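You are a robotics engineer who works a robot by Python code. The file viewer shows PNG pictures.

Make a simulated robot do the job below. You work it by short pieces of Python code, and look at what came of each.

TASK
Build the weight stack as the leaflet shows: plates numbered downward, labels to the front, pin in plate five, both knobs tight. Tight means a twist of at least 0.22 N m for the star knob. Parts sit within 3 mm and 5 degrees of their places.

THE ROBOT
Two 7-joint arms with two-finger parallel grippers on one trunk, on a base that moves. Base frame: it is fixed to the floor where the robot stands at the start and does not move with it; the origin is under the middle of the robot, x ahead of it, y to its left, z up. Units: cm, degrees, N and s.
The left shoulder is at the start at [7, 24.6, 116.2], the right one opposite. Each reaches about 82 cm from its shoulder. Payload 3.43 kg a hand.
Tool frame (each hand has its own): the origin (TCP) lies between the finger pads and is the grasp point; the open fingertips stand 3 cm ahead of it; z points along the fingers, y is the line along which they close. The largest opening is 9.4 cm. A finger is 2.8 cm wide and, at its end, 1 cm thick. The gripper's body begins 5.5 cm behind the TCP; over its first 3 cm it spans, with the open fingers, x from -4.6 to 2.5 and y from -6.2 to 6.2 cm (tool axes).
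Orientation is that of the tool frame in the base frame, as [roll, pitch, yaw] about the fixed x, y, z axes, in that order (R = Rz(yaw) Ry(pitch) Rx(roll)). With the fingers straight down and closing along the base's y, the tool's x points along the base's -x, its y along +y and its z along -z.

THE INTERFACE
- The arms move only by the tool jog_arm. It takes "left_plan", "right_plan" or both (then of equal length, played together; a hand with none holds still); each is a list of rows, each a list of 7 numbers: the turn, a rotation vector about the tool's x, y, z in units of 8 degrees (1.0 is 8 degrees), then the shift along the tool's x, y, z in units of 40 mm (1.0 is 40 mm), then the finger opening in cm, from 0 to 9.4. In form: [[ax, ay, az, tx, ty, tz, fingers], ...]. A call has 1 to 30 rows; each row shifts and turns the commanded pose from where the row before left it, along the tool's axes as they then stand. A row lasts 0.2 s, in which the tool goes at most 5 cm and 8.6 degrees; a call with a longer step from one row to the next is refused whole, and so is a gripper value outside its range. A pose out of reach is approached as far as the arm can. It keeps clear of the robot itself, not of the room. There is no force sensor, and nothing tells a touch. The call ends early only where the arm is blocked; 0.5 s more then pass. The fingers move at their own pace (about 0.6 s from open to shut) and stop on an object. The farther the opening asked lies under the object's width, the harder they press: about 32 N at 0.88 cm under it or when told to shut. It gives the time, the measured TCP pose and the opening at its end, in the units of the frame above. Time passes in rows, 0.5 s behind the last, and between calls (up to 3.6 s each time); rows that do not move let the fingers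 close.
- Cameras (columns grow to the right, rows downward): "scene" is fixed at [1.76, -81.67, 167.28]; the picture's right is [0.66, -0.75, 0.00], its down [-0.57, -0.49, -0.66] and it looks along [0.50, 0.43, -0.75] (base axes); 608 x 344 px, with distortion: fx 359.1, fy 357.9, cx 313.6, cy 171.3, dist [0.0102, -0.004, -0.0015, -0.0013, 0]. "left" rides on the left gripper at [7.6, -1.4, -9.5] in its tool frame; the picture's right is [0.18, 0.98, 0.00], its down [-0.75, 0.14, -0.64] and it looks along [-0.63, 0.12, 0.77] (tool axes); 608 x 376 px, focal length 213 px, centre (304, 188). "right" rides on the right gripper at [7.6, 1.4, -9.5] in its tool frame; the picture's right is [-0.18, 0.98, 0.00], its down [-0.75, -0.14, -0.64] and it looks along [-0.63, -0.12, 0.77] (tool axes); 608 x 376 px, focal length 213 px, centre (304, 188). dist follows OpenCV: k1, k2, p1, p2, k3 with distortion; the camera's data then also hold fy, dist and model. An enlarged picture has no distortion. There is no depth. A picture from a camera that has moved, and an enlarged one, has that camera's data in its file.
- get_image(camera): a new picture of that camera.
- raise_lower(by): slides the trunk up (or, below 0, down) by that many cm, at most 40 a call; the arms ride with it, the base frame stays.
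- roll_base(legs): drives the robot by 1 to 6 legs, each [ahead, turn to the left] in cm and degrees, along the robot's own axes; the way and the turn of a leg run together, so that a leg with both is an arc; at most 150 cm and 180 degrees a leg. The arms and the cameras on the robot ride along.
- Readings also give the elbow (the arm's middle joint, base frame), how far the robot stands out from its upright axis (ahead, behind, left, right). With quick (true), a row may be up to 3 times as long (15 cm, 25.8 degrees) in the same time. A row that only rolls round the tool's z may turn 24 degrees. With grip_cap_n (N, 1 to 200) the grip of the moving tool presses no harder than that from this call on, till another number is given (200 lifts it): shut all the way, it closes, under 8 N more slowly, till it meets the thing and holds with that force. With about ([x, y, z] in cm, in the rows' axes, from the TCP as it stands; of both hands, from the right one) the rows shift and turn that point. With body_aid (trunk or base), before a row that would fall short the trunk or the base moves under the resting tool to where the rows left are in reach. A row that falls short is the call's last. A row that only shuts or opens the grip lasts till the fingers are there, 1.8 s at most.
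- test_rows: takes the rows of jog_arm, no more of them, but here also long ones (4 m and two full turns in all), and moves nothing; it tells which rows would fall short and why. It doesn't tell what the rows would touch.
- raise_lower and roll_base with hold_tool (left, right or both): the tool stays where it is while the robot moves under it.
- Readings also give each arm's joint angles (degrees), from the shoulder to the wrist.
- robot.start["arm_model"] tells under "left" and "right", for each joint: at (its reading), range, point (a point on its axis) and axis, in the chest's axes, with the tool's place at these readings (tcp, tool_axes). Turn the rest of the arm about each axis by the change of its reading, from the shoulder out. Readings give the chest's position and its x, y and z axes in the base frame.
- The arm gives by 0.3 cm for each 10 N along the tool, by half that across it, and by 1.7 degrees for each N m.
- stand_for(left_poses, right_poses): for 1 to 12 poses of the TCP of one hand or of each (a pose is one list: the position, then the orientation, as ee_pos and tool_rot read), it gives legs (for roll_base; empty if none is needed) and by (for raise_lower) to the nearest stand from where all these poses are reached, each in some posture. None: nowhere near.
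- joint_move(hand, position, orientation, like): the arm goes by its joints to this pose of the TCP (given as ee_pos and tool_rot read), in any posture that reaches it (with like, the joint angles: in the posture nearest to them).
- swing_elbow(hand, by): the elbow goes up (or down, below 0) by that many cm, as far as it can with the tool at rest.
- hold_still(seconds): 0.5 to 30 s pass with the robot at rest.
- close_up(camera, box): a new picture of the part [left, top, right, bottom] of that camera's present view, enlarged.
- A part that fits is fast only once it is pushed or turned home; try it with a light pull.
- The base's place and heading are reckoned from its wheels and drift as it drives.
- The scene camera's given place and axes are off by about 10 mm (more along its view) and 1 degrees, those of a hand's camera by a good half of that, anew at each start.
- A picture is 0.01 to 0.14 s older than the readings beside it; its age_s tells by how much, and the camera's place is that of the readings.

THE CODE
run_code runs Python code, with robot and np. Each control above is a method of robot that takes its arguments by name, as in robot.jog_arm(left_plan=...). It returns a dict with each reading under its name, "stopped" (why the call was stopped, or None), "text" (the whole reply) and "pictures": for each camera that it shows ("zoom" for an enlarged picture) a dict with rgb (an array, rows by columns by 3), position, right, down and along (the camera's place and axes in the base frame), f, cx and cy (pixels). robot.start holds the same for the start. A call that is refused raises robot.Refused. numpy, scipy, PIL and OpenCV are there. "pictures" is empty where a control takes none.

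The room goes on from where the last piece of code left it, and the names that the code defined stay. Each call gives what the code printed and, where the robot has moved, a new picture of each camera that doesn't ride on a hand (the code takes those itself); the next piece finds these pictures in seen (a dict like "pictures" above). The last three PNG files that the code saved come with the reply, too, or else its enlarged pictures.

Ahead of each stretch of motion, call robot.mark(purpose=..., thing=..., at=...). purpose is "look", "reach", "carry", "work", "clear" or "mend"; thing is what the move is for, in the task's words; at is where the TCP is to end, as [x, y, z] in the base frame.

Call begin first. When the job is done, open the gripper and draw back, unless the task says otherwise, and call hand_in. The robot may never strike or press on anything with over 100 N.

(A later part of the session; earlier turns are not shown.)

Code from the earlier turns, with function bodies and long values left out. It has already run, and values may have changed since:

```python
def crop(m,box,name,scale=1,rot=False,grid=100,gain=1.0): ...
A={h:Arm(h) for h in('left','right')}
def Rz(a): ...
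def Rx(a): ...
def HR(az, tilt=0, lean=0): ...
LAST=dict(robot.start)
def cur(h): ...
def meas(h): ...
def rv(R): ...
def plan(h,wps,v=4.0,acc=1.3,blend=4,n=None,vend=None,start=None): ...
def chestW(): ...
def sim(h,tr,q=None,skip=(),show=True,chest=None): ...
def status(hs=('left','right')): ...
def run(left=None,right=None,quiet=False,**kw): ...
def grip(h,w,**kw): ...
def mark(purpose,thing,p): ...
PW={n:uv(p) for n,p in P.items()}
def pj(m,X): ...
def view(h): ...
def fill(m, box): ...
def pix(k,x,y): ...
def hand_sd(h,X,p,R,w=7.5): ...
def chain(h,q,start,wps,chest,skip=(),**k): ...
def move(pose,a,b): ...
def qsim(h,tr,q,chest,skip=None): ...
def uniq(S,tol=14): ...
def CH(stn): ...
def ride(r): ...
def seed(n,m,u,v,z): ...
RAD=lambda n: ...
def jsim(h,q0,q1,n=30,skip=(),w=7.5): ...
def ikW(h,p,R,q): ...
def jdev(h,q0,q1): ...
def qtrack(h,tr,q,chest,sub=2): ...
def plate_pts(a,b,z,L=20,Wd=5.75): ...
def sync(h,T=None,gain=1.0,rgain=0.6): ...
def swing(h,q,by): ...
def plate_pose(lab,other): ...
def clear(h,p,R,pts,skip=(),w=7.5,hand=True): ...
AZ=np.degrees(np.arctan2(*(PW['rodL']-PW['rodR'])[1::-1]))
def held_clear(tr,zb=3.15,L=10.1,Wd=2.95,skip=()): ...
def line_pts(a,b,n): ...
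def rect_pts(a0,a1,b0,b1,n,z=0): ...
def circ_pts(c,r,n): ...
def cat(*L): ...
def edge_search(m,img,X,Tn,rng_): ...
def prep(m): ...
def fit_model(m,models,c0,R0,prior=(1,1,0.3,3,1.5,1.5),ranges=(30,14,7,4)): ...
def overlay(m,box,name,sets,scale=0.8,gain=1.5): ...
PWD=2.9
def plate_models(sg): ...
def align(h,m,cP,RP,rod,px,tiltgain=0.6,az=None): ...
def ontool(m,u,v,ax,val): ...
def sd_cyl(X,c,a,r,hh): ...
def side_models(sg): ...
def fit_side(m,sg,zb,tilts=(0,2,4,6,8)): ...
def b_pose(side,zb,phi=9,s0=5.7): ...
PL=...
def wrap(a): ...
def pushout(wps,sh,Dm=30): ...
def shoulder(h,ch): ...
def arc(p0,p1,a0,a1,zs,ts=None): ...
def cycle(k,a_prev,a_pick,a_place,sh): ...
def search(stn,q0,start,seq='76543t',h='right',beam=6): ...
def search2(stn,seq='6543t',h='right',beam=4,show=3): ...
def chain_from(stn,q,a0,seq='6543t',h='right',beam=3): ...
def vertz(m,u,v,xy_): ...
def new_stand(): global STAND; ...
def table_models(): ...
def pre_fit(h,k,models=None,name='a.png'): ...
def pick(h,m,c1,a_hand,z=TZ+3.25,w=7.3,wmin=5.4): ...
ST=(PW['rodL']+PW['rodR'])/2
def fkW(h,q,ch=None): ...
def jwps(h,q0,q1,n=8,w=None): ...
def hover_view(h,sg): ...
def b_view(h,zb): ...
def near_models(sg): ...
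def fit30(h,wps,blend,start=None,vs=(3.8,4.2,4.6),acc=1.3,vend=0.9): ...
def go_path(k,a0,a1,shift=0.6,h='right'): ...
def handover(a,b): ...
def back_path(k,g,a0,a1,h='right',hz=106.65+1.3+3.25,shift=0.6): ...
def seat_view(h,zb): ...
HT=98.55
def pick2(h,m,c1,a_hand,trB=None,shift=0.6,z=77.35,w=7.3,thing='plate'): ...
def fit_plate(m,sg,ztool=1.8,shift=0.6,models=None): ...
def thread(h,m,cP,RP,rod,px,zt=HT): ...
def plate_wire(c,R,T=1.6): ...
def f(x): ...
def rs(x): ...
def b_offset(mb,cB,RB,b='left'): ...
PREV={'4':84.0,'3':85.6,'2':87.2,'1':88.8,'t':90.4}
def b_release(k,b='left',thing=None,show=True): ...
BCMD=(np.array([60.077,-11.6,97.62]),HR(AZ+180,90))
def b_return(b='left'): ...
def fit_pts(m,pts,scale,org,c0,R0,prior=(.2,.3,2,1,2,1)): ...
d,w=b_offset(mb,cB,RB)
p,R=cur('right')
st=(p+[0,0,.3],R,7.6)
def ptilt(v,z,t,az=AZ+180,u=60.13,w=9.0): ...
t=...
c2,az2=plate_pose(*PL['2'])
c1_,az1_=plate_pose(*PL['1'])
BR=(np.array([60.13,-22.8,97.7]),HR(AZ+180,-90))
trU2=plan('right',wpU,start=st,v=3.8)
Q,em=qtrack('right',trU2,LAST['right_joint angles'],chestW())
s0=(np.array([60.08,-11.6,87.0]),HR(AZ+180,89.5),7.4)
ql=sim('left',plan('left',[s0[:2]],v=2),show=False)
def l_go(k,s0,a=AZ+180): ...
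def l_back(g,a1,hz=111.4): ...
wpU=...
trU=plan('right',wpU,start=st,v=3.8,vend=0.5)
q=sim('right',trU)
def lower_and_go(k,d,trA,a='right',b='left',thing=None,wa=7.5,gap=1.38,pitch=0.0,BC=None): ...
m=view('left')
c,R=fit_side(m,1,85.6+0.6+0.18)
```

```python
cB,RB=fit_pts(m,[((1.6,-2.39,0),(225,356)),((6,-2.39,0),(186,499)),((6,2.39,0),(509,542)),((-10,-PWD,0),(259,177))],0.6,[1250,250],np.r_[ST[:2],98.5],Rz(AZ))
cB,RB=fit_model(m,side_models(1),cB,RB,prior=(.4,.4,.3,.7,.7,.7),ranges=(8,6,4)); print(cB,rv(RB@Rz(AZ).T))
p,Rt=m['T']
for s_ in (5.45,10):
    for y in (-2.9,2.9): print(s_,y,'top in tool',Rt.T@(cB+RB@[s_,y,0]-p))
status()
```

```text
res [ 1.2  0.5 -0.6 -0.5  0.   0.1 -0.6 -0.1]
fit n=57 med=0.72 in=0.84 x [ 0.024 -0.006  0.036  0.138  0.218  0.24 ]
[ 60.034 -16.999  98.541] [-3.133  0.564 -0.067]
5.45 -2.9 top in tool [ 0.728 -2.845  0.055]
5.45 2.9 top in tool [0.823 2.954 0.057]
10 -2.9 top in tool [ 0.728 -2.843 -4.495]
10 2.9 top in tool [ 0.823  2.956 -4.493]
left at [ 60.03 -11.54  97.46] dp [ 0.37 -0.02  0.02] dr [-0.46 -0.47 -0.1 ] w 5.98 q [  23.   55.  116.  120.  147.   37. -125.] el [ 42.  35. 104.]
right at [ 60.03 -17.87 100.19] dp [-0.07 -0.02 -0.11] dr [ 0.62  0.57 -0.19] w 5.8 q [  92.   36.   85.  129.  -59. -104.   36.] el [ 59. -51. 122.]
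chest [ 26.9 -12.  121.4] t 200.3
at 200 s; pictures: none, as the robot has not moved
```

```python
pb,Rb=cur('left'); p,R=cur('right'); end=np.r_[BCMD[0][:2],PREV['3']+1.38]; up=lambda t:Rx(-t)@BCMD[1]
mark('carry','plate 3',end)
pb2=np.r_[60.05,-11.55,pb[2]]
run(right=[(p,R,7.5),(p+[0,0,0.3],R,7.6)],left=[(pb2,Rb,0),(pb2,up(1.8),0)])
if LAST['left_width']<5.9:
    trB=plan('left',[(np.r_[end[:2],pb[2]-1.0],up(0.3)),(end,up(-0.5))],v=1.6,acc=0.5,vend=0.35,blend=0.5)
    ok=run(right=trU,left=trB)
    m=view('left'); fill(m,[1350,450,2350,1450]); c,R=fit_side(m,1,85.6+0.6+0.18)
    overlay(m,[1250,250,2450,1600],'c.png',[(side_models(1)[0][0]@R.T+c,(255,0,0))],0.6)
    mr=view('right'); crop(mr,[0,0,3648,2256],'r.png',0.33)
```

```text
left at [ 60.22 -11.39  97.14] dp [ 0.17  0.16 -0.3 ] dr [ 1.07  0.33 -0.12] w 5.92 q [  25.   56.  114.  120.  146.   35. -121.] el [ 43.  35. 105.]
right at [ 59.81 -17.91 100.64] dp [-0.28 -0.07  0.04] dr [ 0.22  0.07 -0.09] w 7.61 q [  92.   36.   85.  129.  -58. -104.   36.] el [ 59. -51. 122.]
chest [ 26.6 -11.9 121.4] t 201.1
at 201 s; pictures: scene
```

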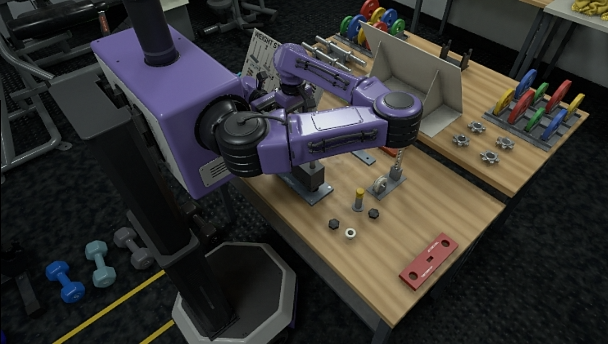

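```python
trB=plan('left',[(np.r_[end[:2],pb[2]-1.5],up(0.5)),(end,up(-0.5))],v=1.6,acc=0.5,vend=0.35,blend=0.5)
ok=run(right=trU,left=trB)
m=view('left'); fill(m,[1350,450,2350,1450]); c,R=fit_side(m,1,85.6+0.6+0.18)
overlay(m,[1250,250,2450,1600],'c.png',[(side_models(1)[0][0]@R.T+c,(255,0,0))],0.6)
mr=view('right'); _=crop(mr,[0,0,3648,2256],'r.png',0.33)
```

```text
left at [ 60.05 -11.55  87.02] dp [-0.03  0.05  0.04] dr [ 0.47  0.71 -0.01] w 5.79 q [  20.   47.  112.  104.  143.   44. -134.] el [ 42.  32. 101.]
right at [ 59.92 -22.62  97.68] dp [-0.21  0.18 -0.02] dr [ 0.43 -0.26 -0.51] w 9.39 q [  54.   76.   84.  122.   17.  -51. -122.] el [ 42. -64. 115.]
chest [ 26.6 -12.  121.3] t 206.3
fit n=52 med=0.59 in=0.77 x [-0.069 -0.015  0.001 -0.02   0.994  1.669]
t0 1.5 centre [ 60.118 -17.219  87.582] rot [0.498 1.672 0.002] ends z 87.64810585551116 87.51566317700302
at 206 s; pictures: scene, c.png, r.png
```

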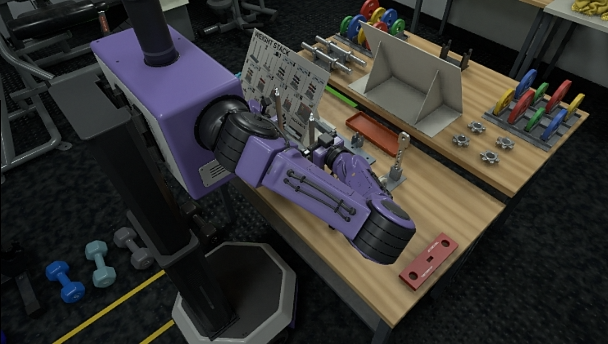

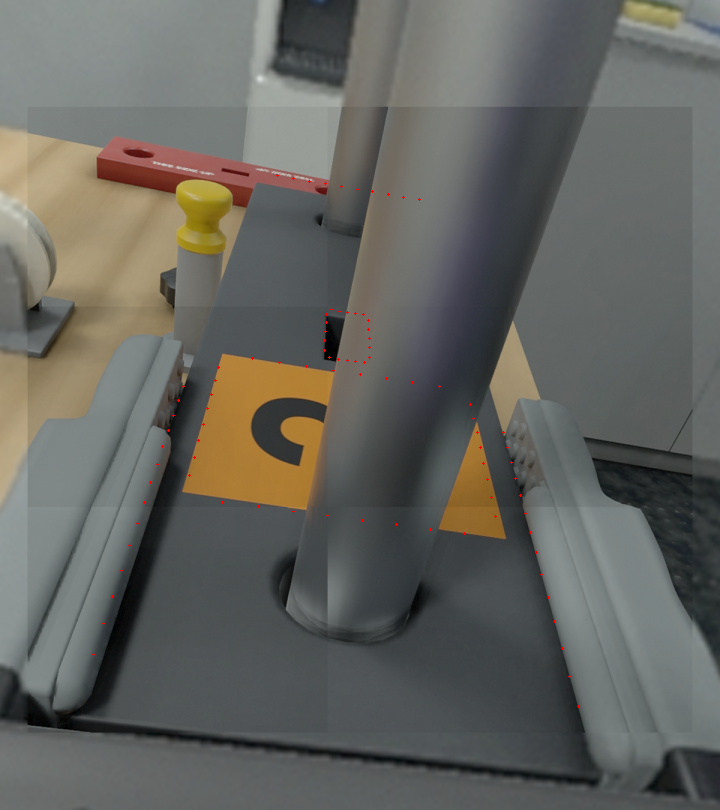

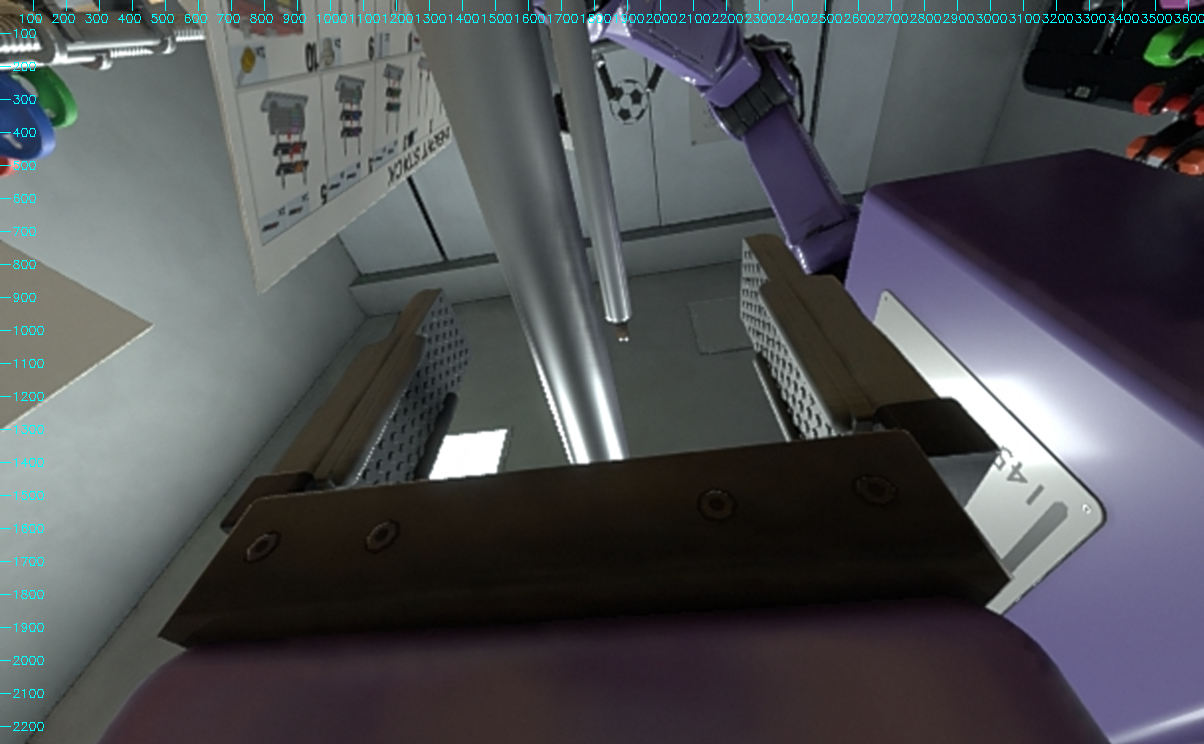

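```python
b_release('3')
s0=(*cur('left'),7.4)
def l_go(k,s0,tl=22,zh=84):
    c,az=plate_pose(*PL[k]); a=AZ+180; a1=az+180; g=np.r_[c[:2],zh]+0.6*HR(a1)[:,0]+[0,1.5,0]*np.array(tl>0); p=s0[0]
    return plan('left',[(p+[0,5,0.6],HR(a,86),8),(p+[0,13,1.0],HR(a,68),7.5),(np.r_[(p+(g-p)*[0.6,0.75,0])[:2],86.5],HR(a1,(tl+62)/2),7.3),(g,HR(a1,tl),7.3)],start=s0,v=4.0,vend=0.6),g,a1
def l_back(g,a1,hz=111.4):
    S=np.r_[ST[:2],0]+0.6*HR(AZ+180)[:,0]; u0=g[0]
    P=[(u0,g[1],81),(max(u0,56.5),g[1]-1,87.5),(63.5,18,98),(65,10,107.5),(62,-1,112.5),(60.4,-10,114),(60.15,-16.5,113.3),(*S[:2],hz)]
    return [(np.array(p),HR(a)) for p,a in zip(P,np.linspace(a1,AZ+180,len(P)))]
tr,g,a1=l_go('2',s0); q=sim('left',tr); gg=np.r_[c2[:2],77.35]+0.6*HR(a1)[:,0]
q=sim('left',plan('left',[(gg+[0,0,3.2],HR(a1,3)),(gg,HR(a1))],start=tr[-1],v=2.4,blend=1.5),q)
wb=l_back(gg,a1); t2=plan('left',wb,start=(gg,HR(a1),0),v=4); q=sim('left',t2,q); held_clear(t2)
t3=plan('left',[(np.r_[wb[-1][0][:2],100.35],)],start=t2[-1],v=2); q=sim('left',t3,q)
```

```text
fit n=63 med=0.63 in=0.81 x [ 0.209 -0.086  0.091  0.288 -0.271 -0.271]
seat [ 60.189 -16.944  87.291] [ 0.273 -0.269  0.288]
left rows 15 err 0.00 lim 15 q [ 25. 107. 105. 129.  91.  41. -93.] el [ 32.  41. 127.] [(2.95, 'rodL', 'fing', 0), (3.56, 'rodL', 'body', 0), (6.56, 'rodL', 'body2', 0), (6.78, 'leaf', 'body', 1)]
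left rows 7 err 0.00 lim 11 q [ 17.  90. 109. 129.  32.  60. -52.] el [ 35.  42. 119.] [(11.51, 'leaf', 'fing', 6), (14.03, 'leaf', 'body', 6), (15.53, 'leaf', 'body2', 6)]
left rows 20 err 0.00 lim 7 q [ 78.   5. 114. 109.  21. 153. -55.] el [ 62.  13. 117.] [(3.84, 'rodL', 'fing', 15), (5.2, 'rodR', 'fing', 19), (10.65, 'rodL', 'body', 19), (13.21, 'leaf', 'fing', 6)]
held {'rodL': (1.45, 19), 'rodR': (1.45, 19), 'leaf': (11.55, 6), 'stem': (26.46, 19), 'pin': (27.96, 19), 'pulley': (31.91, 19)}
left rows 7 err 0.00 lim 11 q [ 63.   8. 107. 111.  12. 142. -51.] el [ 60.  14. 109.] [(2.7, 'rodL', 'body', 6), (3.6, 'rodR', 'body', 6), (3.72, 'rodL', 'body2', 6), (4.7, 'rodR', 'fing', 1)]
at 208 s; pictures: scene, c.png
```

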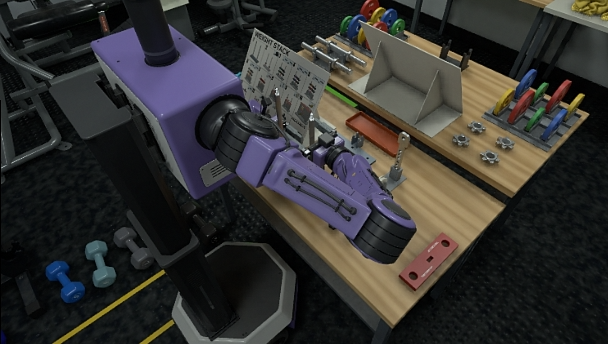

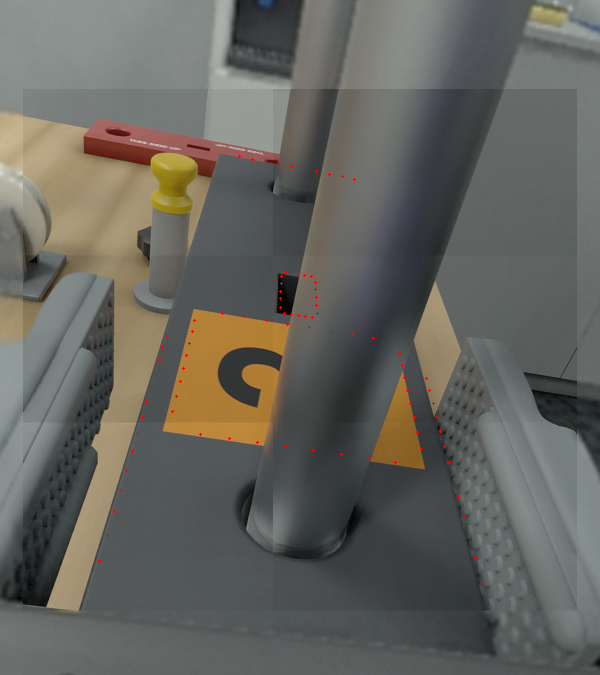

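```python
ch=chestW(); q0=np.array(LAST['left_joint angles'],float)
def l_go(k,s0,tl=22,zh=84,bulge=0,early=0):
    c,az=plate_pose(*PL[k]); a=AZ+180; a1=az+180; g=np.r_[c[:2],zh]+0.6*HR(a1)[:,0]+[0,1.5,0]*np.array(tl>0); p=s0[0]
    return plan('left',[(p+[0,5,0.6],HR(a,86-early*0.4),8),(p+[bulge,13,-0.5],HR(a,68-early),7.5),(np.r_[(p+(g-p)*[0.6,0.75,0])[:2],84]+[bulge,0,0],HR(a1,max((tl+62)/2-early,tl)),7.3),(g,HR(a1,tl),7.3)],start=s0,v=4.0,vend=0.6),g,a1
for tl,zh,bulge,early in [(22,84,0,0),(10,82.5,0,0),(10,82.5,0,25),(0,82,0,25),(0,82,4,30),(10,82.5,4,35),(15,83,0,35)]:
    tr,g,a1=l_go('2',s0,tl,zh,bulge,early)
    t1=plan('left',[(gg+[0,0,3.2],HR(a1,min(3,tl))),(gg,HR(a1))],start=tr[-1],v=2.4,blend=1.5)
    Q,em=qtrack('left',tr+t1+t2+t3,q0,ch); rg=A['left'].rng
    print(tl,zh,bulge,early,len(tr),'err %.2f'%em,np.minimum(Q-rg[:,0],rg[:,1]-Q).min(0).round(),Q[-1].round())
```

```text
22 84 0 0 15 err 0.01 [84. 29. 14.  7. 21.  9. 37.] [ 64.   9. 106. 111.  14. 141. -49.]
10 82.5 0 0 17 err 0.00 [85. 29. 19.  7. 21. 12. 37.] [ 66.   9. 105. 111.  18. 138. -46.]
10 82.5 0 25 18 err 0.01 [76. 33. 35.  7. 21. 33. 37.] [ 80.  12.  94. 111.  42. 117. -31.]
0 82 0 25 19 err 0.01 [75. 33. 35.  6. 21. 34. 37.] [ 81.  12.  93. 111.  44. 116. -30.]
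0 82 4 30 20 err 0.01 [69. 34. 35.  7. 21. 42. 37.] [ 87.  12.  89. 111.  52. 109. -25.]
10 82.5 4 35 19 err 0.01 [69. 34. 35.  7. 21. 42. 37.] [ 87.  12.  89. 111.  52. 109. -26.]
15 83 0 35 19 err 0.01 [72. 34. 35.  7. 21. 38. 37.] [ 84.  12.  91. 111.  48. 112. -27.]
at 208 s; pictures: none, as the robot has not moved
```

```python
tr,g,a1=l_go('2',s0,10,82.5,0,25); sim('left',tr)
mark('reach','plate 2',gg); ok=run(left=tr)
m2,c1,az1=pre_fit('left','2'); print(c1,az1)
```

```text
left rows 18 err 0.01 lim 8 q [ 60. 103.  73. 133.  56.  55. -74.] el [ 30.  42. 122.] [(2.93, 'rodL', 'fing', 0), (3.25, 'rodL', 'body', 0), (6.24, 'rodL', 'body2', 0), (6.96, 'leaf', 'body', 1)]
left at [51.68 24.   82.51] dp [ 0.14 -0.05  0.01] dr [-0.4   0.2   0.02] w 7.36 q [ 61. 102.  71. 131.  56.  54. -73.] el [ 30.  42. 123.]
chest [ 26.7 -12.  122.4] t 211.9
fit n=120 med=0.59 in=0.92 x [-0.033  0.023  0.032 -0.132 -0.196  0.001]
plate [51.529 23.117 75.632] d [-0.024 -0.032  0.032] daz -0.13
[51.529 23.117 75.632] 88.96906552146787
at 212 s; pictures: scene, a.png
```

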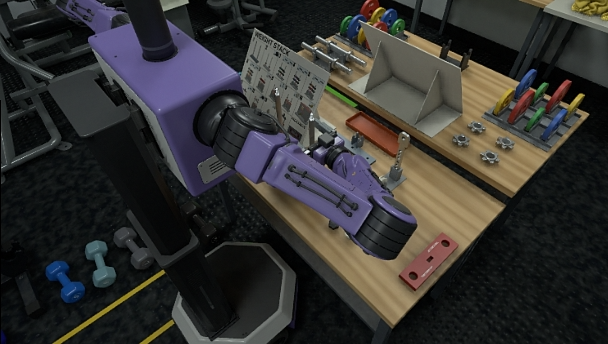

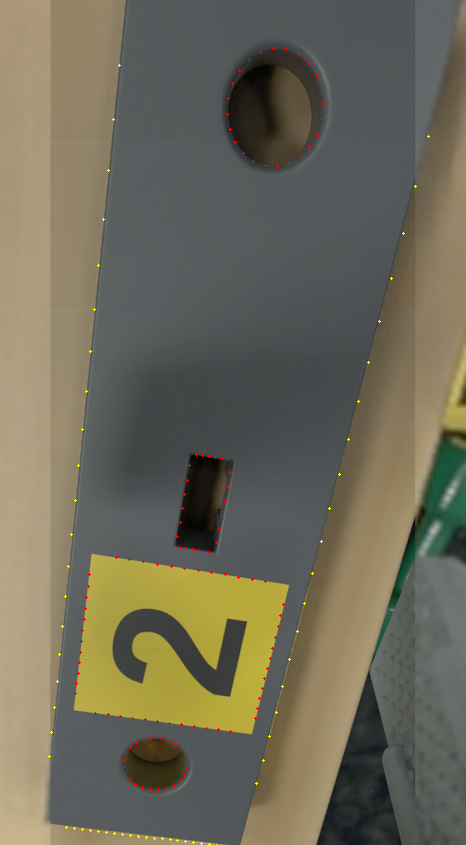

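```python
def l_pick(m,c1,a1,k,w=7.3,z=77.35):
    sync('left',m['T'],1.0,1.0); R=HR(a1); g=np.r_[c1[:2],z]+0.6*R[:,0]
    tr=plan('left',[(g+[0,0,2.8],HR(a1,2),w),(g,R,w)],v=2.2,acc=0.9,vend=0.45,blend=1.2)
    mark('reach','plate '+k,g); ok=run(left=tr)
    if ok: grip('left',0,quiet=True); print('A width',LAST['left_width'])
    return g,ok and 5.4<LAST['left_width']<6.1
def l_back(g,a1,hz=111.2):
    S=np.r_[ST[:2],0]+0.6*HR(AZ+180)[:,0]; u0=g[0]
    P=[(min(u0,60.5) if u0>60 else u0,g[1],81),(58 if u0<60 else 61,g[1]-1,87.5),(64.5,18,98),(65.5,10,107.5),(62,-1,112.5),(60.4,-10,114),(60.15,-16.5,113.3),(*S[:2],hz)]
    return [(np.array(p),HR(a)) for p,a in zip(P,np.linspace(a1,AZ+180,len(P)))]
g,ok=l_pick(m2,c1,az1+180,'2')
if ok:
    tr=plan('left',l_back(g,az1+180),v=4.0,vend=0.6); sim('left',tr); held_clear(tr)
    mark('carry','plate 2',np.r_[ST[:2],100.35]); ok=run(left=tr)
    if ok: vh,cP,RP,rod=hover_view('left',-1); print(rod,pj(vh,PW[rod]))
```

```text
left at [51.46 22.77 77.37] dp [-0.06  0.26  0.02] dr [-0.1   0.1  -0.32] w 7.36 q [ 58.  88.  66. 128.  32.  58. -51.] el [ 36.  41. 119.]
chest [ 26.7 -12.  122.4] t 213.7
A width 5.77
left rows 22 err 0.00 lim 10 q [ 94.  11. 100. 109.  55. 122. -33.] el [ 62.  15. 125.] [(3.81, 'rodL', 'fing', 15), (5.12, 'rodR', 'fing', 21), (10.46, 'rodL', 'body', 21), (12.25, 'leaf', 'fing', 6)]
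held {'rodL': (1.25, 21), 'rodR': (1.25, 21), 'leaf': (10.58, 6), 'stem': (26.36, 21), 'pin': (27.78, 21), 'pulley': (31.73, 21)}
left at [ 59.89 -17.94 111.08] dp [-0.22 -0.19 -0.12] dr [ 0.2   0.1  -0.21] w 5.77 q [ 94.  10. 100. 110.  55. 122. -32.] el [ 62.  15. 125.]
chest [ 26.9 -12.  122.4] t 220.4
fit n=125 med=0.50 in=0.85 x [-0.188 -0.013  0.021 -0.181 -0.372  0.049]
in hand [-0.412 -0.013  1.779] [ 0.049 -0.372 -0.181] world [ 59.842 -17.51  109.332] az 89.97 up [ 0.003 -0.01   1.   ]
rodR [1919.928  236.43 ]
at 220 s; pictures: scene, a.png, b.png
```

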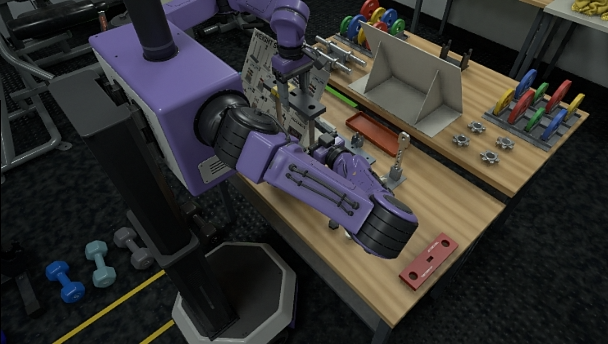

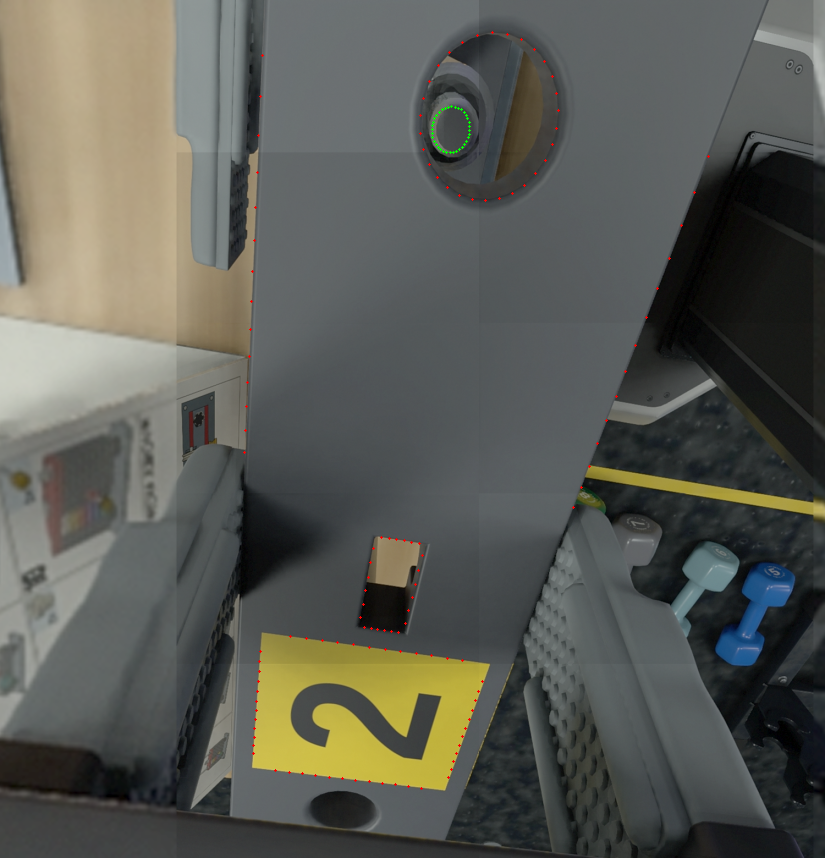

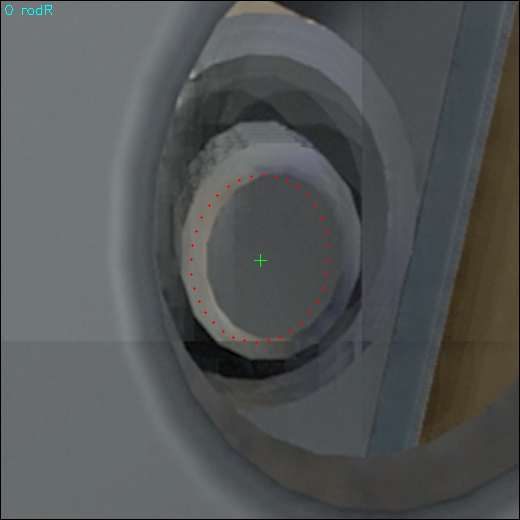

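```python
def thread1(h,m,cP,RP,rod,px,zt=107.5):
    f,Rn=align(h,m,cP,RP,rod,px)
    return run(**{h:plan(h,[(f(108.7),Rn),(f(zt),)],v=1.0,acc=0.5,blend=0.4)})
def thread2(h,m,cP,RP,rod,px,zt=HT):
    f,Rn=align(h,m,cP,RP,rod,px,tiltgain=0.5); z0=cP[2]
    tr=plan(h,[(f(z0-0.5),Rn),(f(105.0),)],v=0.8,acc=0.4,vend=0.8,blend=0.3)
    tr+=plan(h,[(f(zt),)],start=tr[-1],v=1.7,acc=1.0,vend=0.6)
    return run(**{h:tr})
ok=thread1('left',vh,cP,RP,rod,pix(0,273,256))
vh,cP,RP,rod=hover_view('left',-1)
```

```text
view err [0.053 0.024 0.   ] move [0.209 0.334] turn [-0.341 -0.096  0.298]
left at [ 60.36 -17.45 109.16] dp [ 0.27  0.11 -0.12] dr [-0.06 -0.01  0.01] w 5.77 q [ 92.  12.  98. 111.  53. 120. -31.] el [ 63.  16. 123.]
chest [ 26.9 -12.  122.4] t 221.6
fit n=128 med=0.52 in=0.79 x [-0.188 -0.008  0.019 -0.226 -0.389 -0.219]
in hand [-0.412 -0.008  1.781] [-0.219 -0.389 -0.226] world [ 60.448 -17.093 107.384] az 90.43 up [-0.006 -0.005  1.   ]
at 222 s; pictures: scene, a.png, b.png
```

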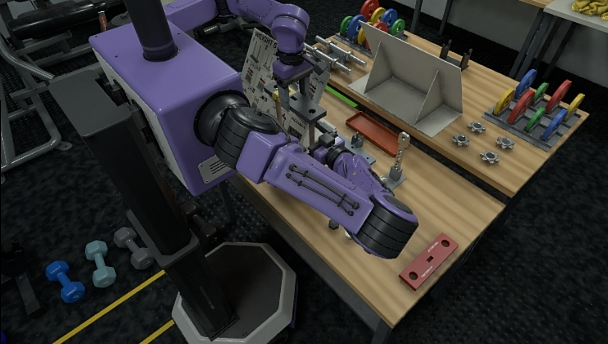

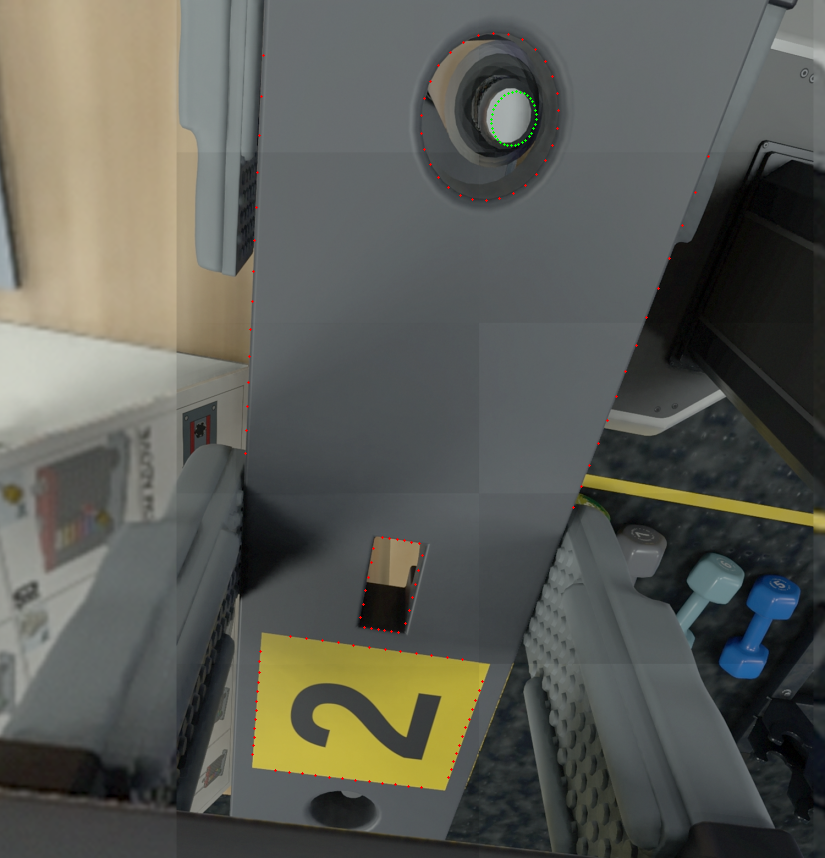

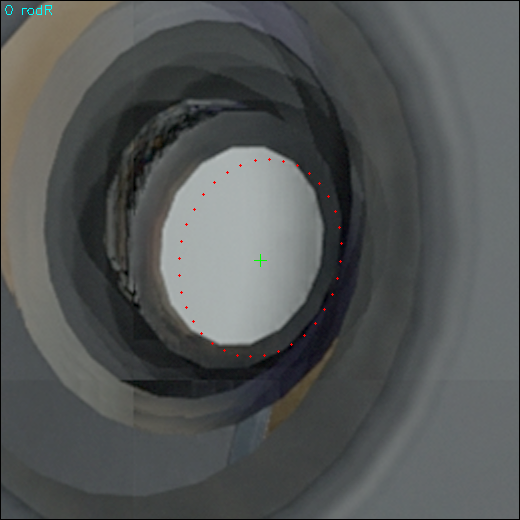

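```python
ok=thread2('left',vh,cP,RP,rod,pix(0,241,245))
m=view('left'); fill(m,[1450,0,2550,1550]); cP,RP=fit_plate(m,-1)
overlay(m,[1100,0,2900,1560],'a.png',[(plate_models(-1)[-1][0]@RP.T+cP,(255,0,0))],0.5)
mb=view('right'); fill(mb,[1250,500,2450,1500])
under=cat(line_pts((-10,PWD,-1.6),(8,PWD,-1.6),30),line_pts((-10,-PWD,-1.6),(8,-PWD,-1.6),30),line_pts((10,-PWD,-1.6),(10,PWD,-1.6),10),rect_pts(-1.1,1.1,-0.46,0.46,5,z=-1.6),line_pts((-10,-PWD,-1.6),(-10,PWD,-1.6),12))
overlay(mb,[1000,300,2700,1600],'b.png',[(under[0]@RP.T+cP,(255,0,0))],0.6,gain=2.2); status()
```

```text
view err [-0.082  0.031  0.   ] move [-0.263 -0.091] turn [-0.136  0.175 -0.16 ]
left at [ 59.95 -17.69 100.34] dp [-0.15 -0.13  0.01] dr [-0.14 -0.14 -0.44] w 5.77 q [ 82.  12.  91. 112.  45. 113. -28.] el [ 62.  16. 118.]
chest [ 26.9 -12.  122.4] t 224.4
fit n=104 med=0.52 in=0.76 x [-0.188 -0.009  0.032 -0.222 -0.251 -0.075]
in hand [-0.412 -0.009  1.768] [-0.075 -0.251 -0.222] world [ 59.971 -17.214  98.556] az 89.99 up [-0.002  0.     1.   ]
left at [ 59.95 -17.69 100.34] dp [-0.15 -0.13  0.01] dr [-0.14 -0.14 -0.44] w 5.77 q [ 82.  12.  91. 112.  45. 113. -28.] el [ 62.  16. 118.]
right at [ 60.22 -22.88  97.72] dp [ 0.09 -0.08  0.02] dr [ 0.38 -0.11 -0.41] w 9.39 q [  55.   74.   81.  120.   18.  -52. -124.] el [ 42. -64. 116.]
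chest [ 26.9 -12.  122.4] t 224.4
at 224 s; pictures: scene, a.png, b.png
```

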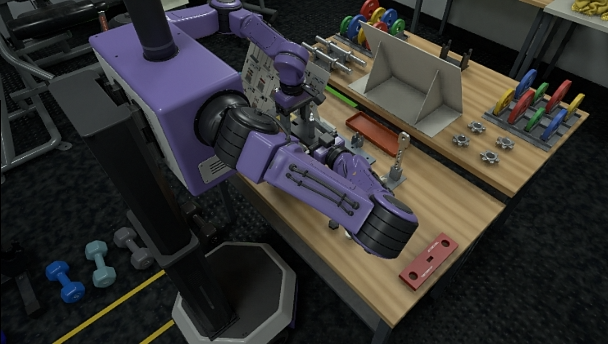

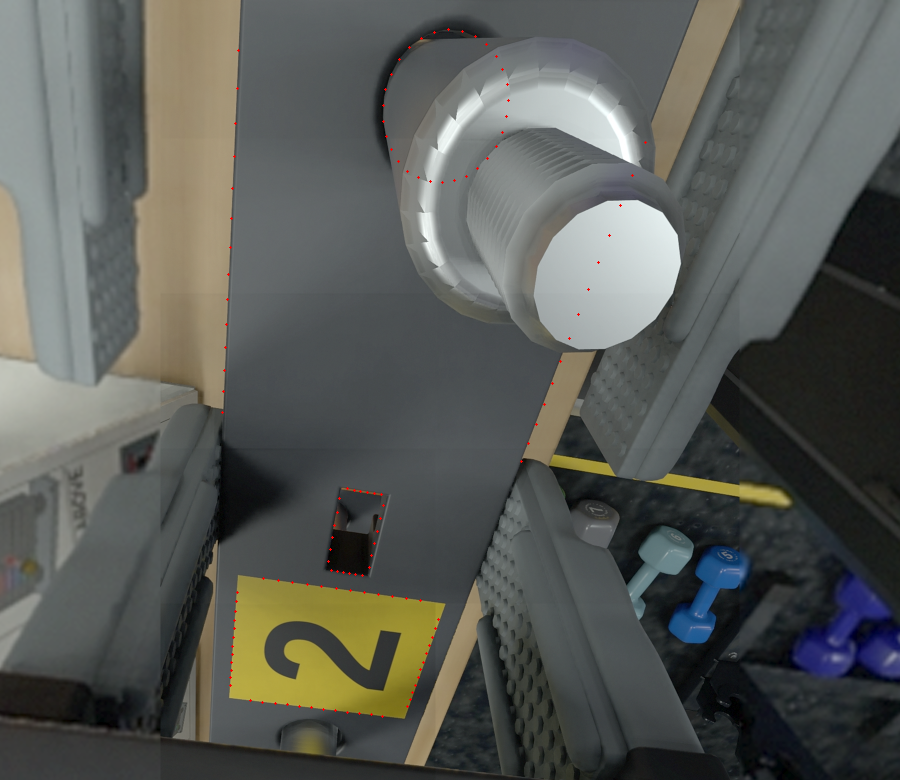

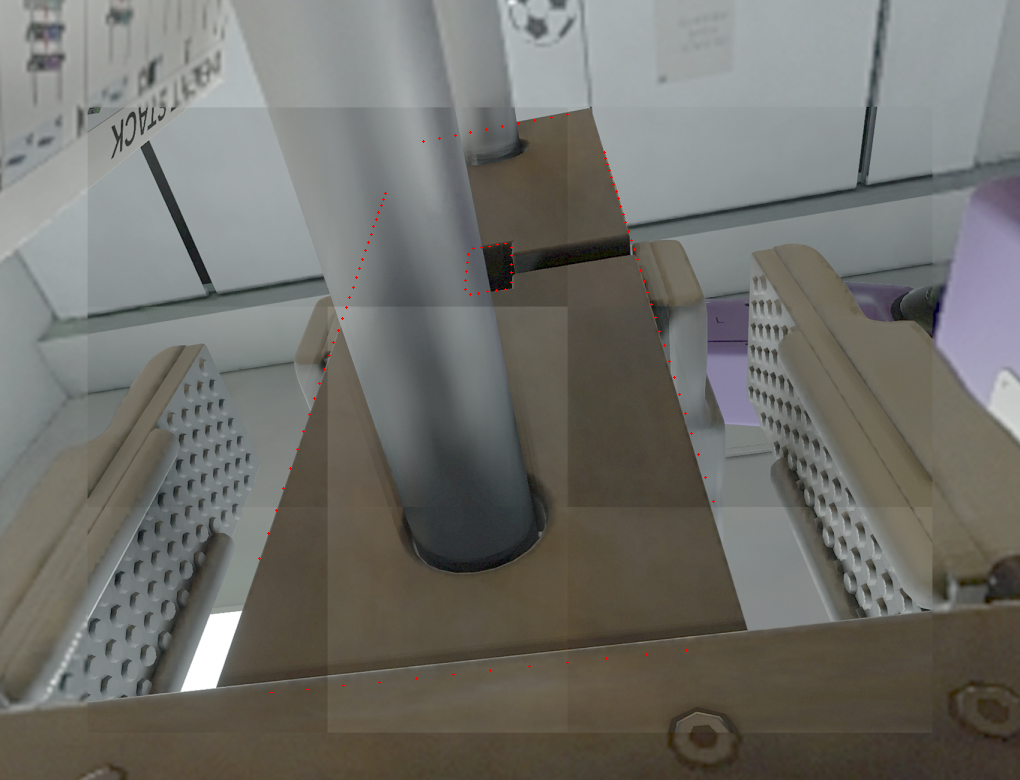

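```python
under=cat(line_pts((-8.5,PWD,-1.6),(9,PWD,-1.6),30),line_pts((-8.5,-PWD,-1.6),(-1,-PWD,-1.6),16),line_pts((10,0.5,-1.6),(10,PWD,-1.6),8),line_pts((-1.1,0.46,-1.6),(1.1,0.46,-1.6),5))
cB,RB=fit_model(mb,[under],cP,RP,prior=(.2,.3,.3,.7,.7,.7),ranges=(14,8,4)); print(cB,rv(RB@Rz(AZ).T))
def b_offset(mb,cB,RB,b='left',BC=None):
    sg=1 if b=='left' else -1; BC=BC or (BCMD if sg>0 else BR)
    p,R=mb['T']; want=cB+RB@[sg*5.7,0,-0.8]; d=want-p; w=rv(RB@Rz(AZ).T)-rv(R@BC[1].T)
    print('B should move',d,'turn',w,'cmd-meas',cur(b)[0]-p); return d,w
d,w=b_offset(mb,cB,RB,'right')
p,R=cur('left'); st=(p+[0,0,.3],R,7.6); a1=az1_+180; g1=np.r_[c1_[:2],85]+0.6*HR(a1)[:,0]
wp=[(np.array([60.1,-17,104.5]),R,8.4),(np.array([60.3,-7,105.5]),R,8.4),(np.array([64.5,4,102]),R,7.4),(np.array([64.5,15,94]),HR(a1),7.1),(g1+[0.3,-1,3],HR(a1),7.1),(g1,HR(a1),7.1)]
trA=plan('left',wp,start=st,v=4.0,vend=0.6); q=sim('left',trA); gg=np.r_[g1[:2],77.35]
q=sim('left',plan('left',[(gg,)],start=trA[-1],v=2.2),q)
t2=plan('left',l_back(gg,a1),start=(gg,HR(a1),0),v=4); q=sim('left',t2,q); held_clear(t2)
```

```text
fit n=58 med=0.31 in=0.95 x [0.27  0.    0.037 0.264 0.187 0.131]
[ 59.971 -16.943  98.593] [-0.212 -0.001 -0.01 ]
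B should move [-0.185  0.195  0.162] turn [-0.442  0.191  0.549] cmd-meas [-0.051  0.041  0.048]
left rows 18 err 0.00 lim 13 q [ 66.  84.  81. 123.  47.  75. -69.] el [ 39.  41. 120.] [(2.5, 'rodL', 'body', 0), (3.07, 'rodL', 'fing', 4), (4.04, 'rodR', 'body', 0), (4.26, 'rodL', 'body2', 0)]
left rows 5 err 0.00 lim 22 q [ 59.  76.  77. 112.  46.  64. -62.] el [ 42.  40. 117.] [(0.84, 'leaf', 'fing', 4), (4.64, 'leaf', 'body', 4), (6.09, 'leaf', 'body2', 4)]
left rows 19 err 0.01 lim 12 q [ 93.  11. 101. 110.  53. 124. -33.] el [ 63.  15. 124.] [(3.83, 'rodL', 'fing', 14), (4.87, 'leaf', 'fing', 0), (5.12, 'rodR', 'fing', 18), (5.39, 'leaf', 'body', 0)]
held {'rodL': (1.25, 18), 'rodR': (1.25, 18), 'leaf': (3.03, 0), 'stem': (26.36, 18), 'pin': (27.78, 18), 'pulley': (31.73, 18)}
at 224 s; pictures: none, as the robot has not moved
```

```python
ok=lower_and_go('2',np.array([-0.1,0,0.1]),trA,a='left',b='right',BC=BR)
m=view('right'); fill(m,[1250,0,2450,1500]); _=crop(m,[900,0,2800,1600],'b.png',0.55,gain=2.2)
```

```text
B width 5.8 [ 60.041 -22.799  97.71 ] [ 0.489 -0.106 -0.114]
left at [62.23 22.77 85.06] dp [-0.11 -0.06  0.06] dr [ 0.    0.1  -0.47] w 7.16 q [ 72.  84.  75. 123.  48.  76. -69.] el [ 39.  41. 119.]
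right at [ 60.19 -22.88  88.58] dp [ 0.06 -0.08  0.  ] dr [-0.23  0.52 -0.22] w 5.8 q [  46.   64.   80.  106.   20.  -57. -130.] el [ 45. -61. 111.]
chest [ 26.8 -12.  122.1] t 231.3
at 231 s; pictures: scene, b.png
```

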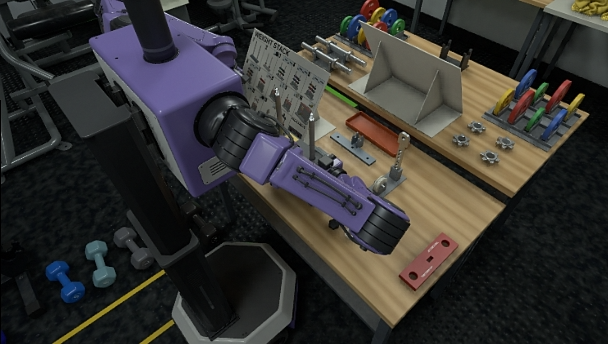

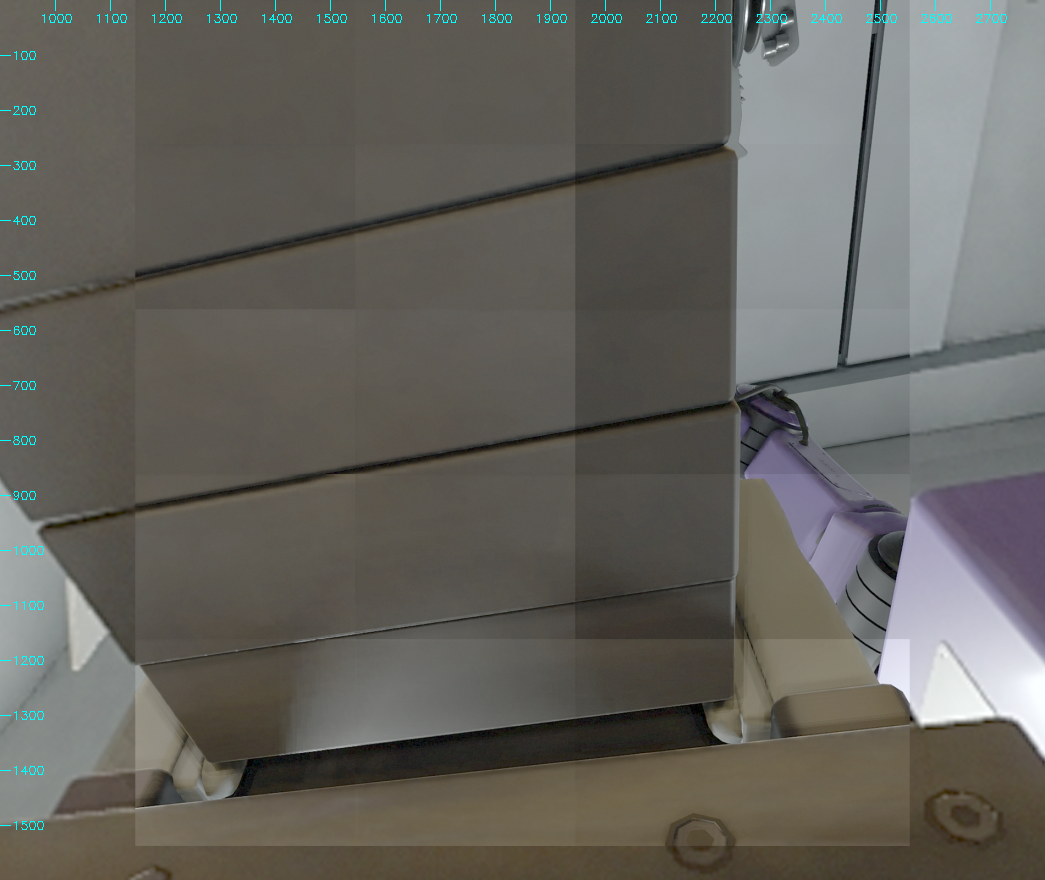

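```python
b_release('2','right',show=False)
m=view('right'); fill(m,[1250,900,2450,1500]); _=crop(m,[900,500,2800,1600],'b.png',0.55,gain=2.2)
m1,c1,az1=pre_fit('left','1'); print(c1,az1)
```

```text
fit n=117 med=0.56 in=0.89 x [-0.12   0.099  0.201 -0.273 -0.003 -0.006]
plate [62.247 23.312 75.806] d [-0.101 -0.119  0.201] daz -0.27
[62.247 23.312 75.806] 88.75226996953367
at 233 s; pictures: scene, b.png, a.png
```

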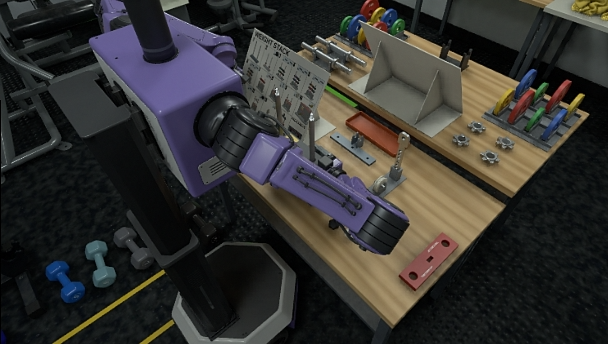

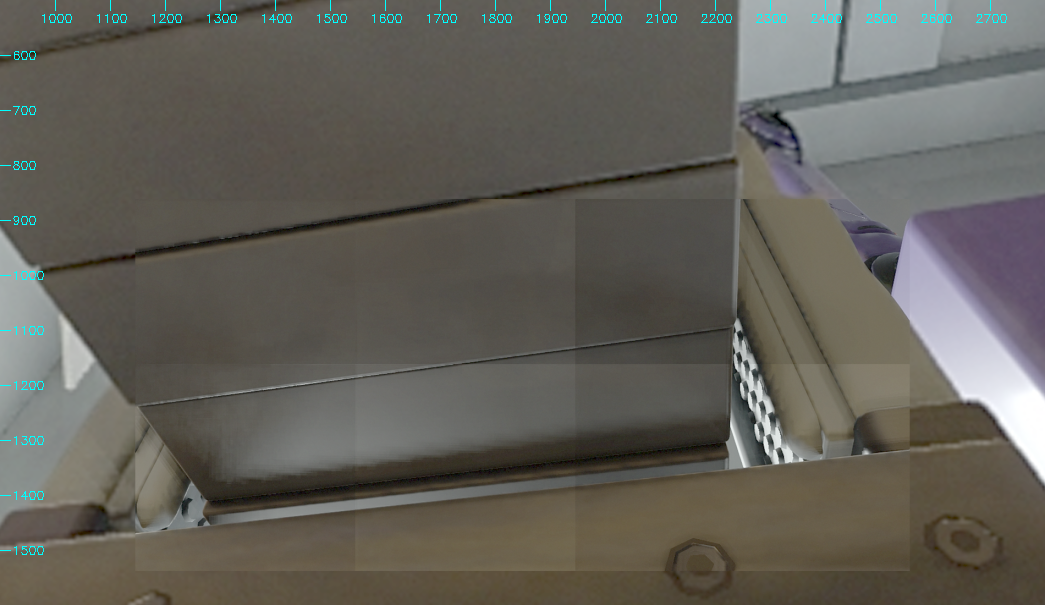

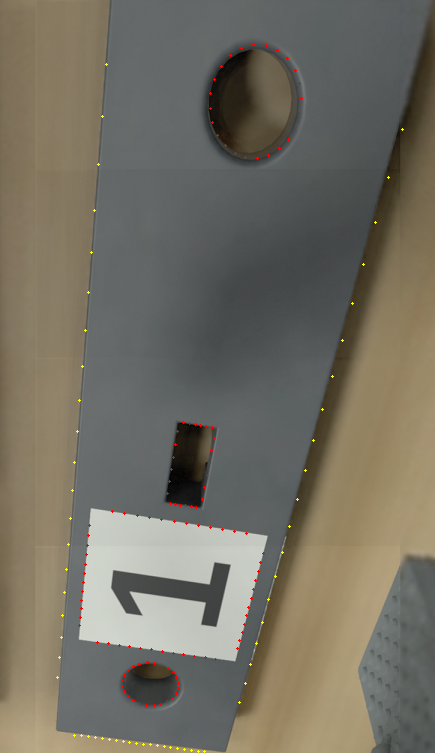

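```python
def r_return():
    p,R=cur('right'); t0=[(p+[0,0,0.3],R,8.4)]
    return t0+plan('right',[(BR[0]+[0,0,0.05],BR[1],9.4)],start=t0[-1],v=2.6,acc=1.0)
sync('left',m1['T'],1.0,1.0); a1=az1+180; R=HR(a1); g=np.r_[c1[:2],77.45]+0.6*R[:,0]
tr=plan('left',[(g+[0,0,3],R,7.0),(g,R,7.0)],v=2.2,acc=0.9,vend=0.45,blend=1.2); sim('left',tr)
mark('reach','plate 1',g); ok=run(left=tr,right=r_return())
if ok:
    grip('left',0,quiet=True); print('A width',LAST['left_width']); ok=5.4<LAST['left_width']<6.1
if ok:
    tr=plan('left',l_back(g,a1),v=4.0,vend=0.6); sim('left',tr); held_clear(tr)
    mark('carry','plate 1',np.r_[ST[:2],100.35]); ok=run(left=tr)
    if ok: vh,cP,RP,rod=hover_view('left',-1); print(rod,pj(vh,PW[rod]))
```

```text
left rows 7 err 0.01 lim 22 q [ 65.  76.  72. 113.  46.  64. -62.] el [ 42.  40. 117.] [(1.02, 'leaf', 'fing', 6), (4.76, 'leaf', 'body', 6), (6.21, 'leaf', 'body2', 6)]
left at [62.43 22.73 77.45] dp [0.2  0.02 0.  ] dr [-0.  -0.  -0.1] w 6.97 q [ 66.  76.  70. 113.  47.  64. -62.] el [ 42.  40. 117.]
right at [ 60.1  -22.81  97.74] dp [-0.03 -0.01 -0.01] dr [ 0.37  0.15 -0.21] w 9.2 q [  55.   75.   81.  121.   17.  -52. -122.] el [ 42. -64. 116.]
chest [ 26.8 -12.  122.1] t 235.1
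A width 5.79
left rows 21 err 0.01 lim 12 q [ 97.  11.  98. 109.  59. 119. -31.] el [ 62.  15. 126.] [(3.82, 'rodL', 'fing', 14), (4.97, 'leaf', 'fing', 0), (5.12, 'rodR', 'fing', 20), (5.49, 'leaf', 'body', 0)]
held {'rodL': (1.25, 20), 'rodR': (1.25, 20), 'leaf': (3.09, 0), 'stem': (26.36, 20), 'pin': (27.78, 20), 'pulley': (31.73, 20)}
left at [ 60.44 -17.57 111.14] dp [ 0.33  0.18 -0.06] dr [0.2  0.2  0.19] w 5.79 q [ 94.  11. 100. 109.  55. 123. -33.] el [ 62.  15. 125.]
chest [ 26.9 -12.  121.9] t 241.6
fit n=127 med=0.46 in=0.80 x [ 0.042 -0.012 -0.11  -0.193 -0.204  0.025]
in hand [-0.642 -0.012  1.91 ] [ 0.025 -0.204 -0.193] world [ 60.456 -17.012 109.216] az 90.40 up [ 0.004 -0.009  1.   ]
rodR [2002.742  215.744]
at 242 s; pictures: scene, a.png, b.png
```

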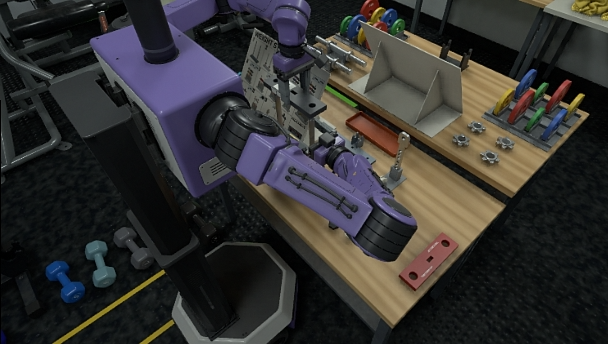

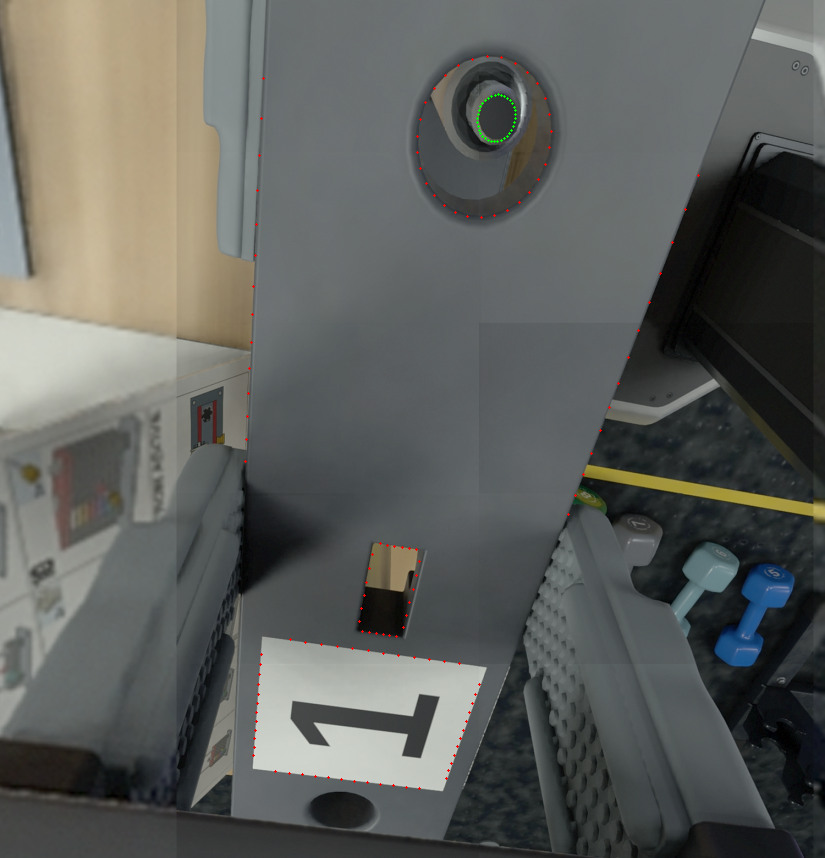

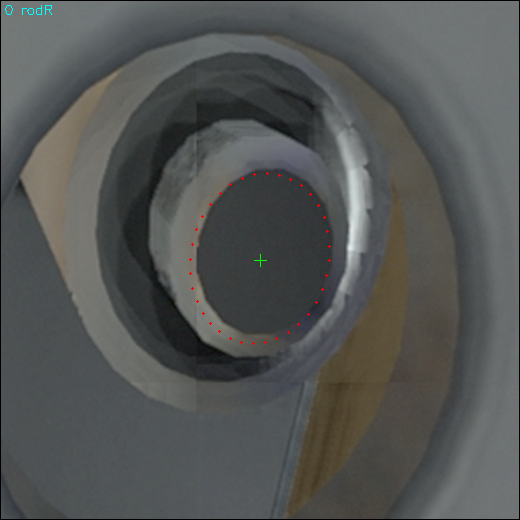

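```python
ok=thread1('left',vh,cP,RP,rod,pix(0,265,252))
vh,cP,RP,rod=hover_view('left',-1)
```

```text
view err [0.014 0.031 0.   ] move [-0.366 -0.172] turn [-0.298 -0.124 -0.136]
left at [ 59.95 -17.88 109.53] dp [-0.15 -0.08  0.12] dr [-0.19 -0.26  0.09] w 5.79 q [ 92.  11.  99. 110.  54. 121. -31.] el [ 63.  15. 124.]
chest [ 26.9 -12.  121.9] t 242.8
fit n=126 med=0.46 in=0.81 x [ 0.042 -0.012 -0.11  -0.202 -0.196 -0.045]
in hand [-0.642 -0.012  1.91 ] [-0.045 -0.196 -0.202] world [ 60.019 -17.295 107.567] az 90.41 up [-0.004  0.     1.   ]
at 243 s; pictures: scene, a.png, b.png
```

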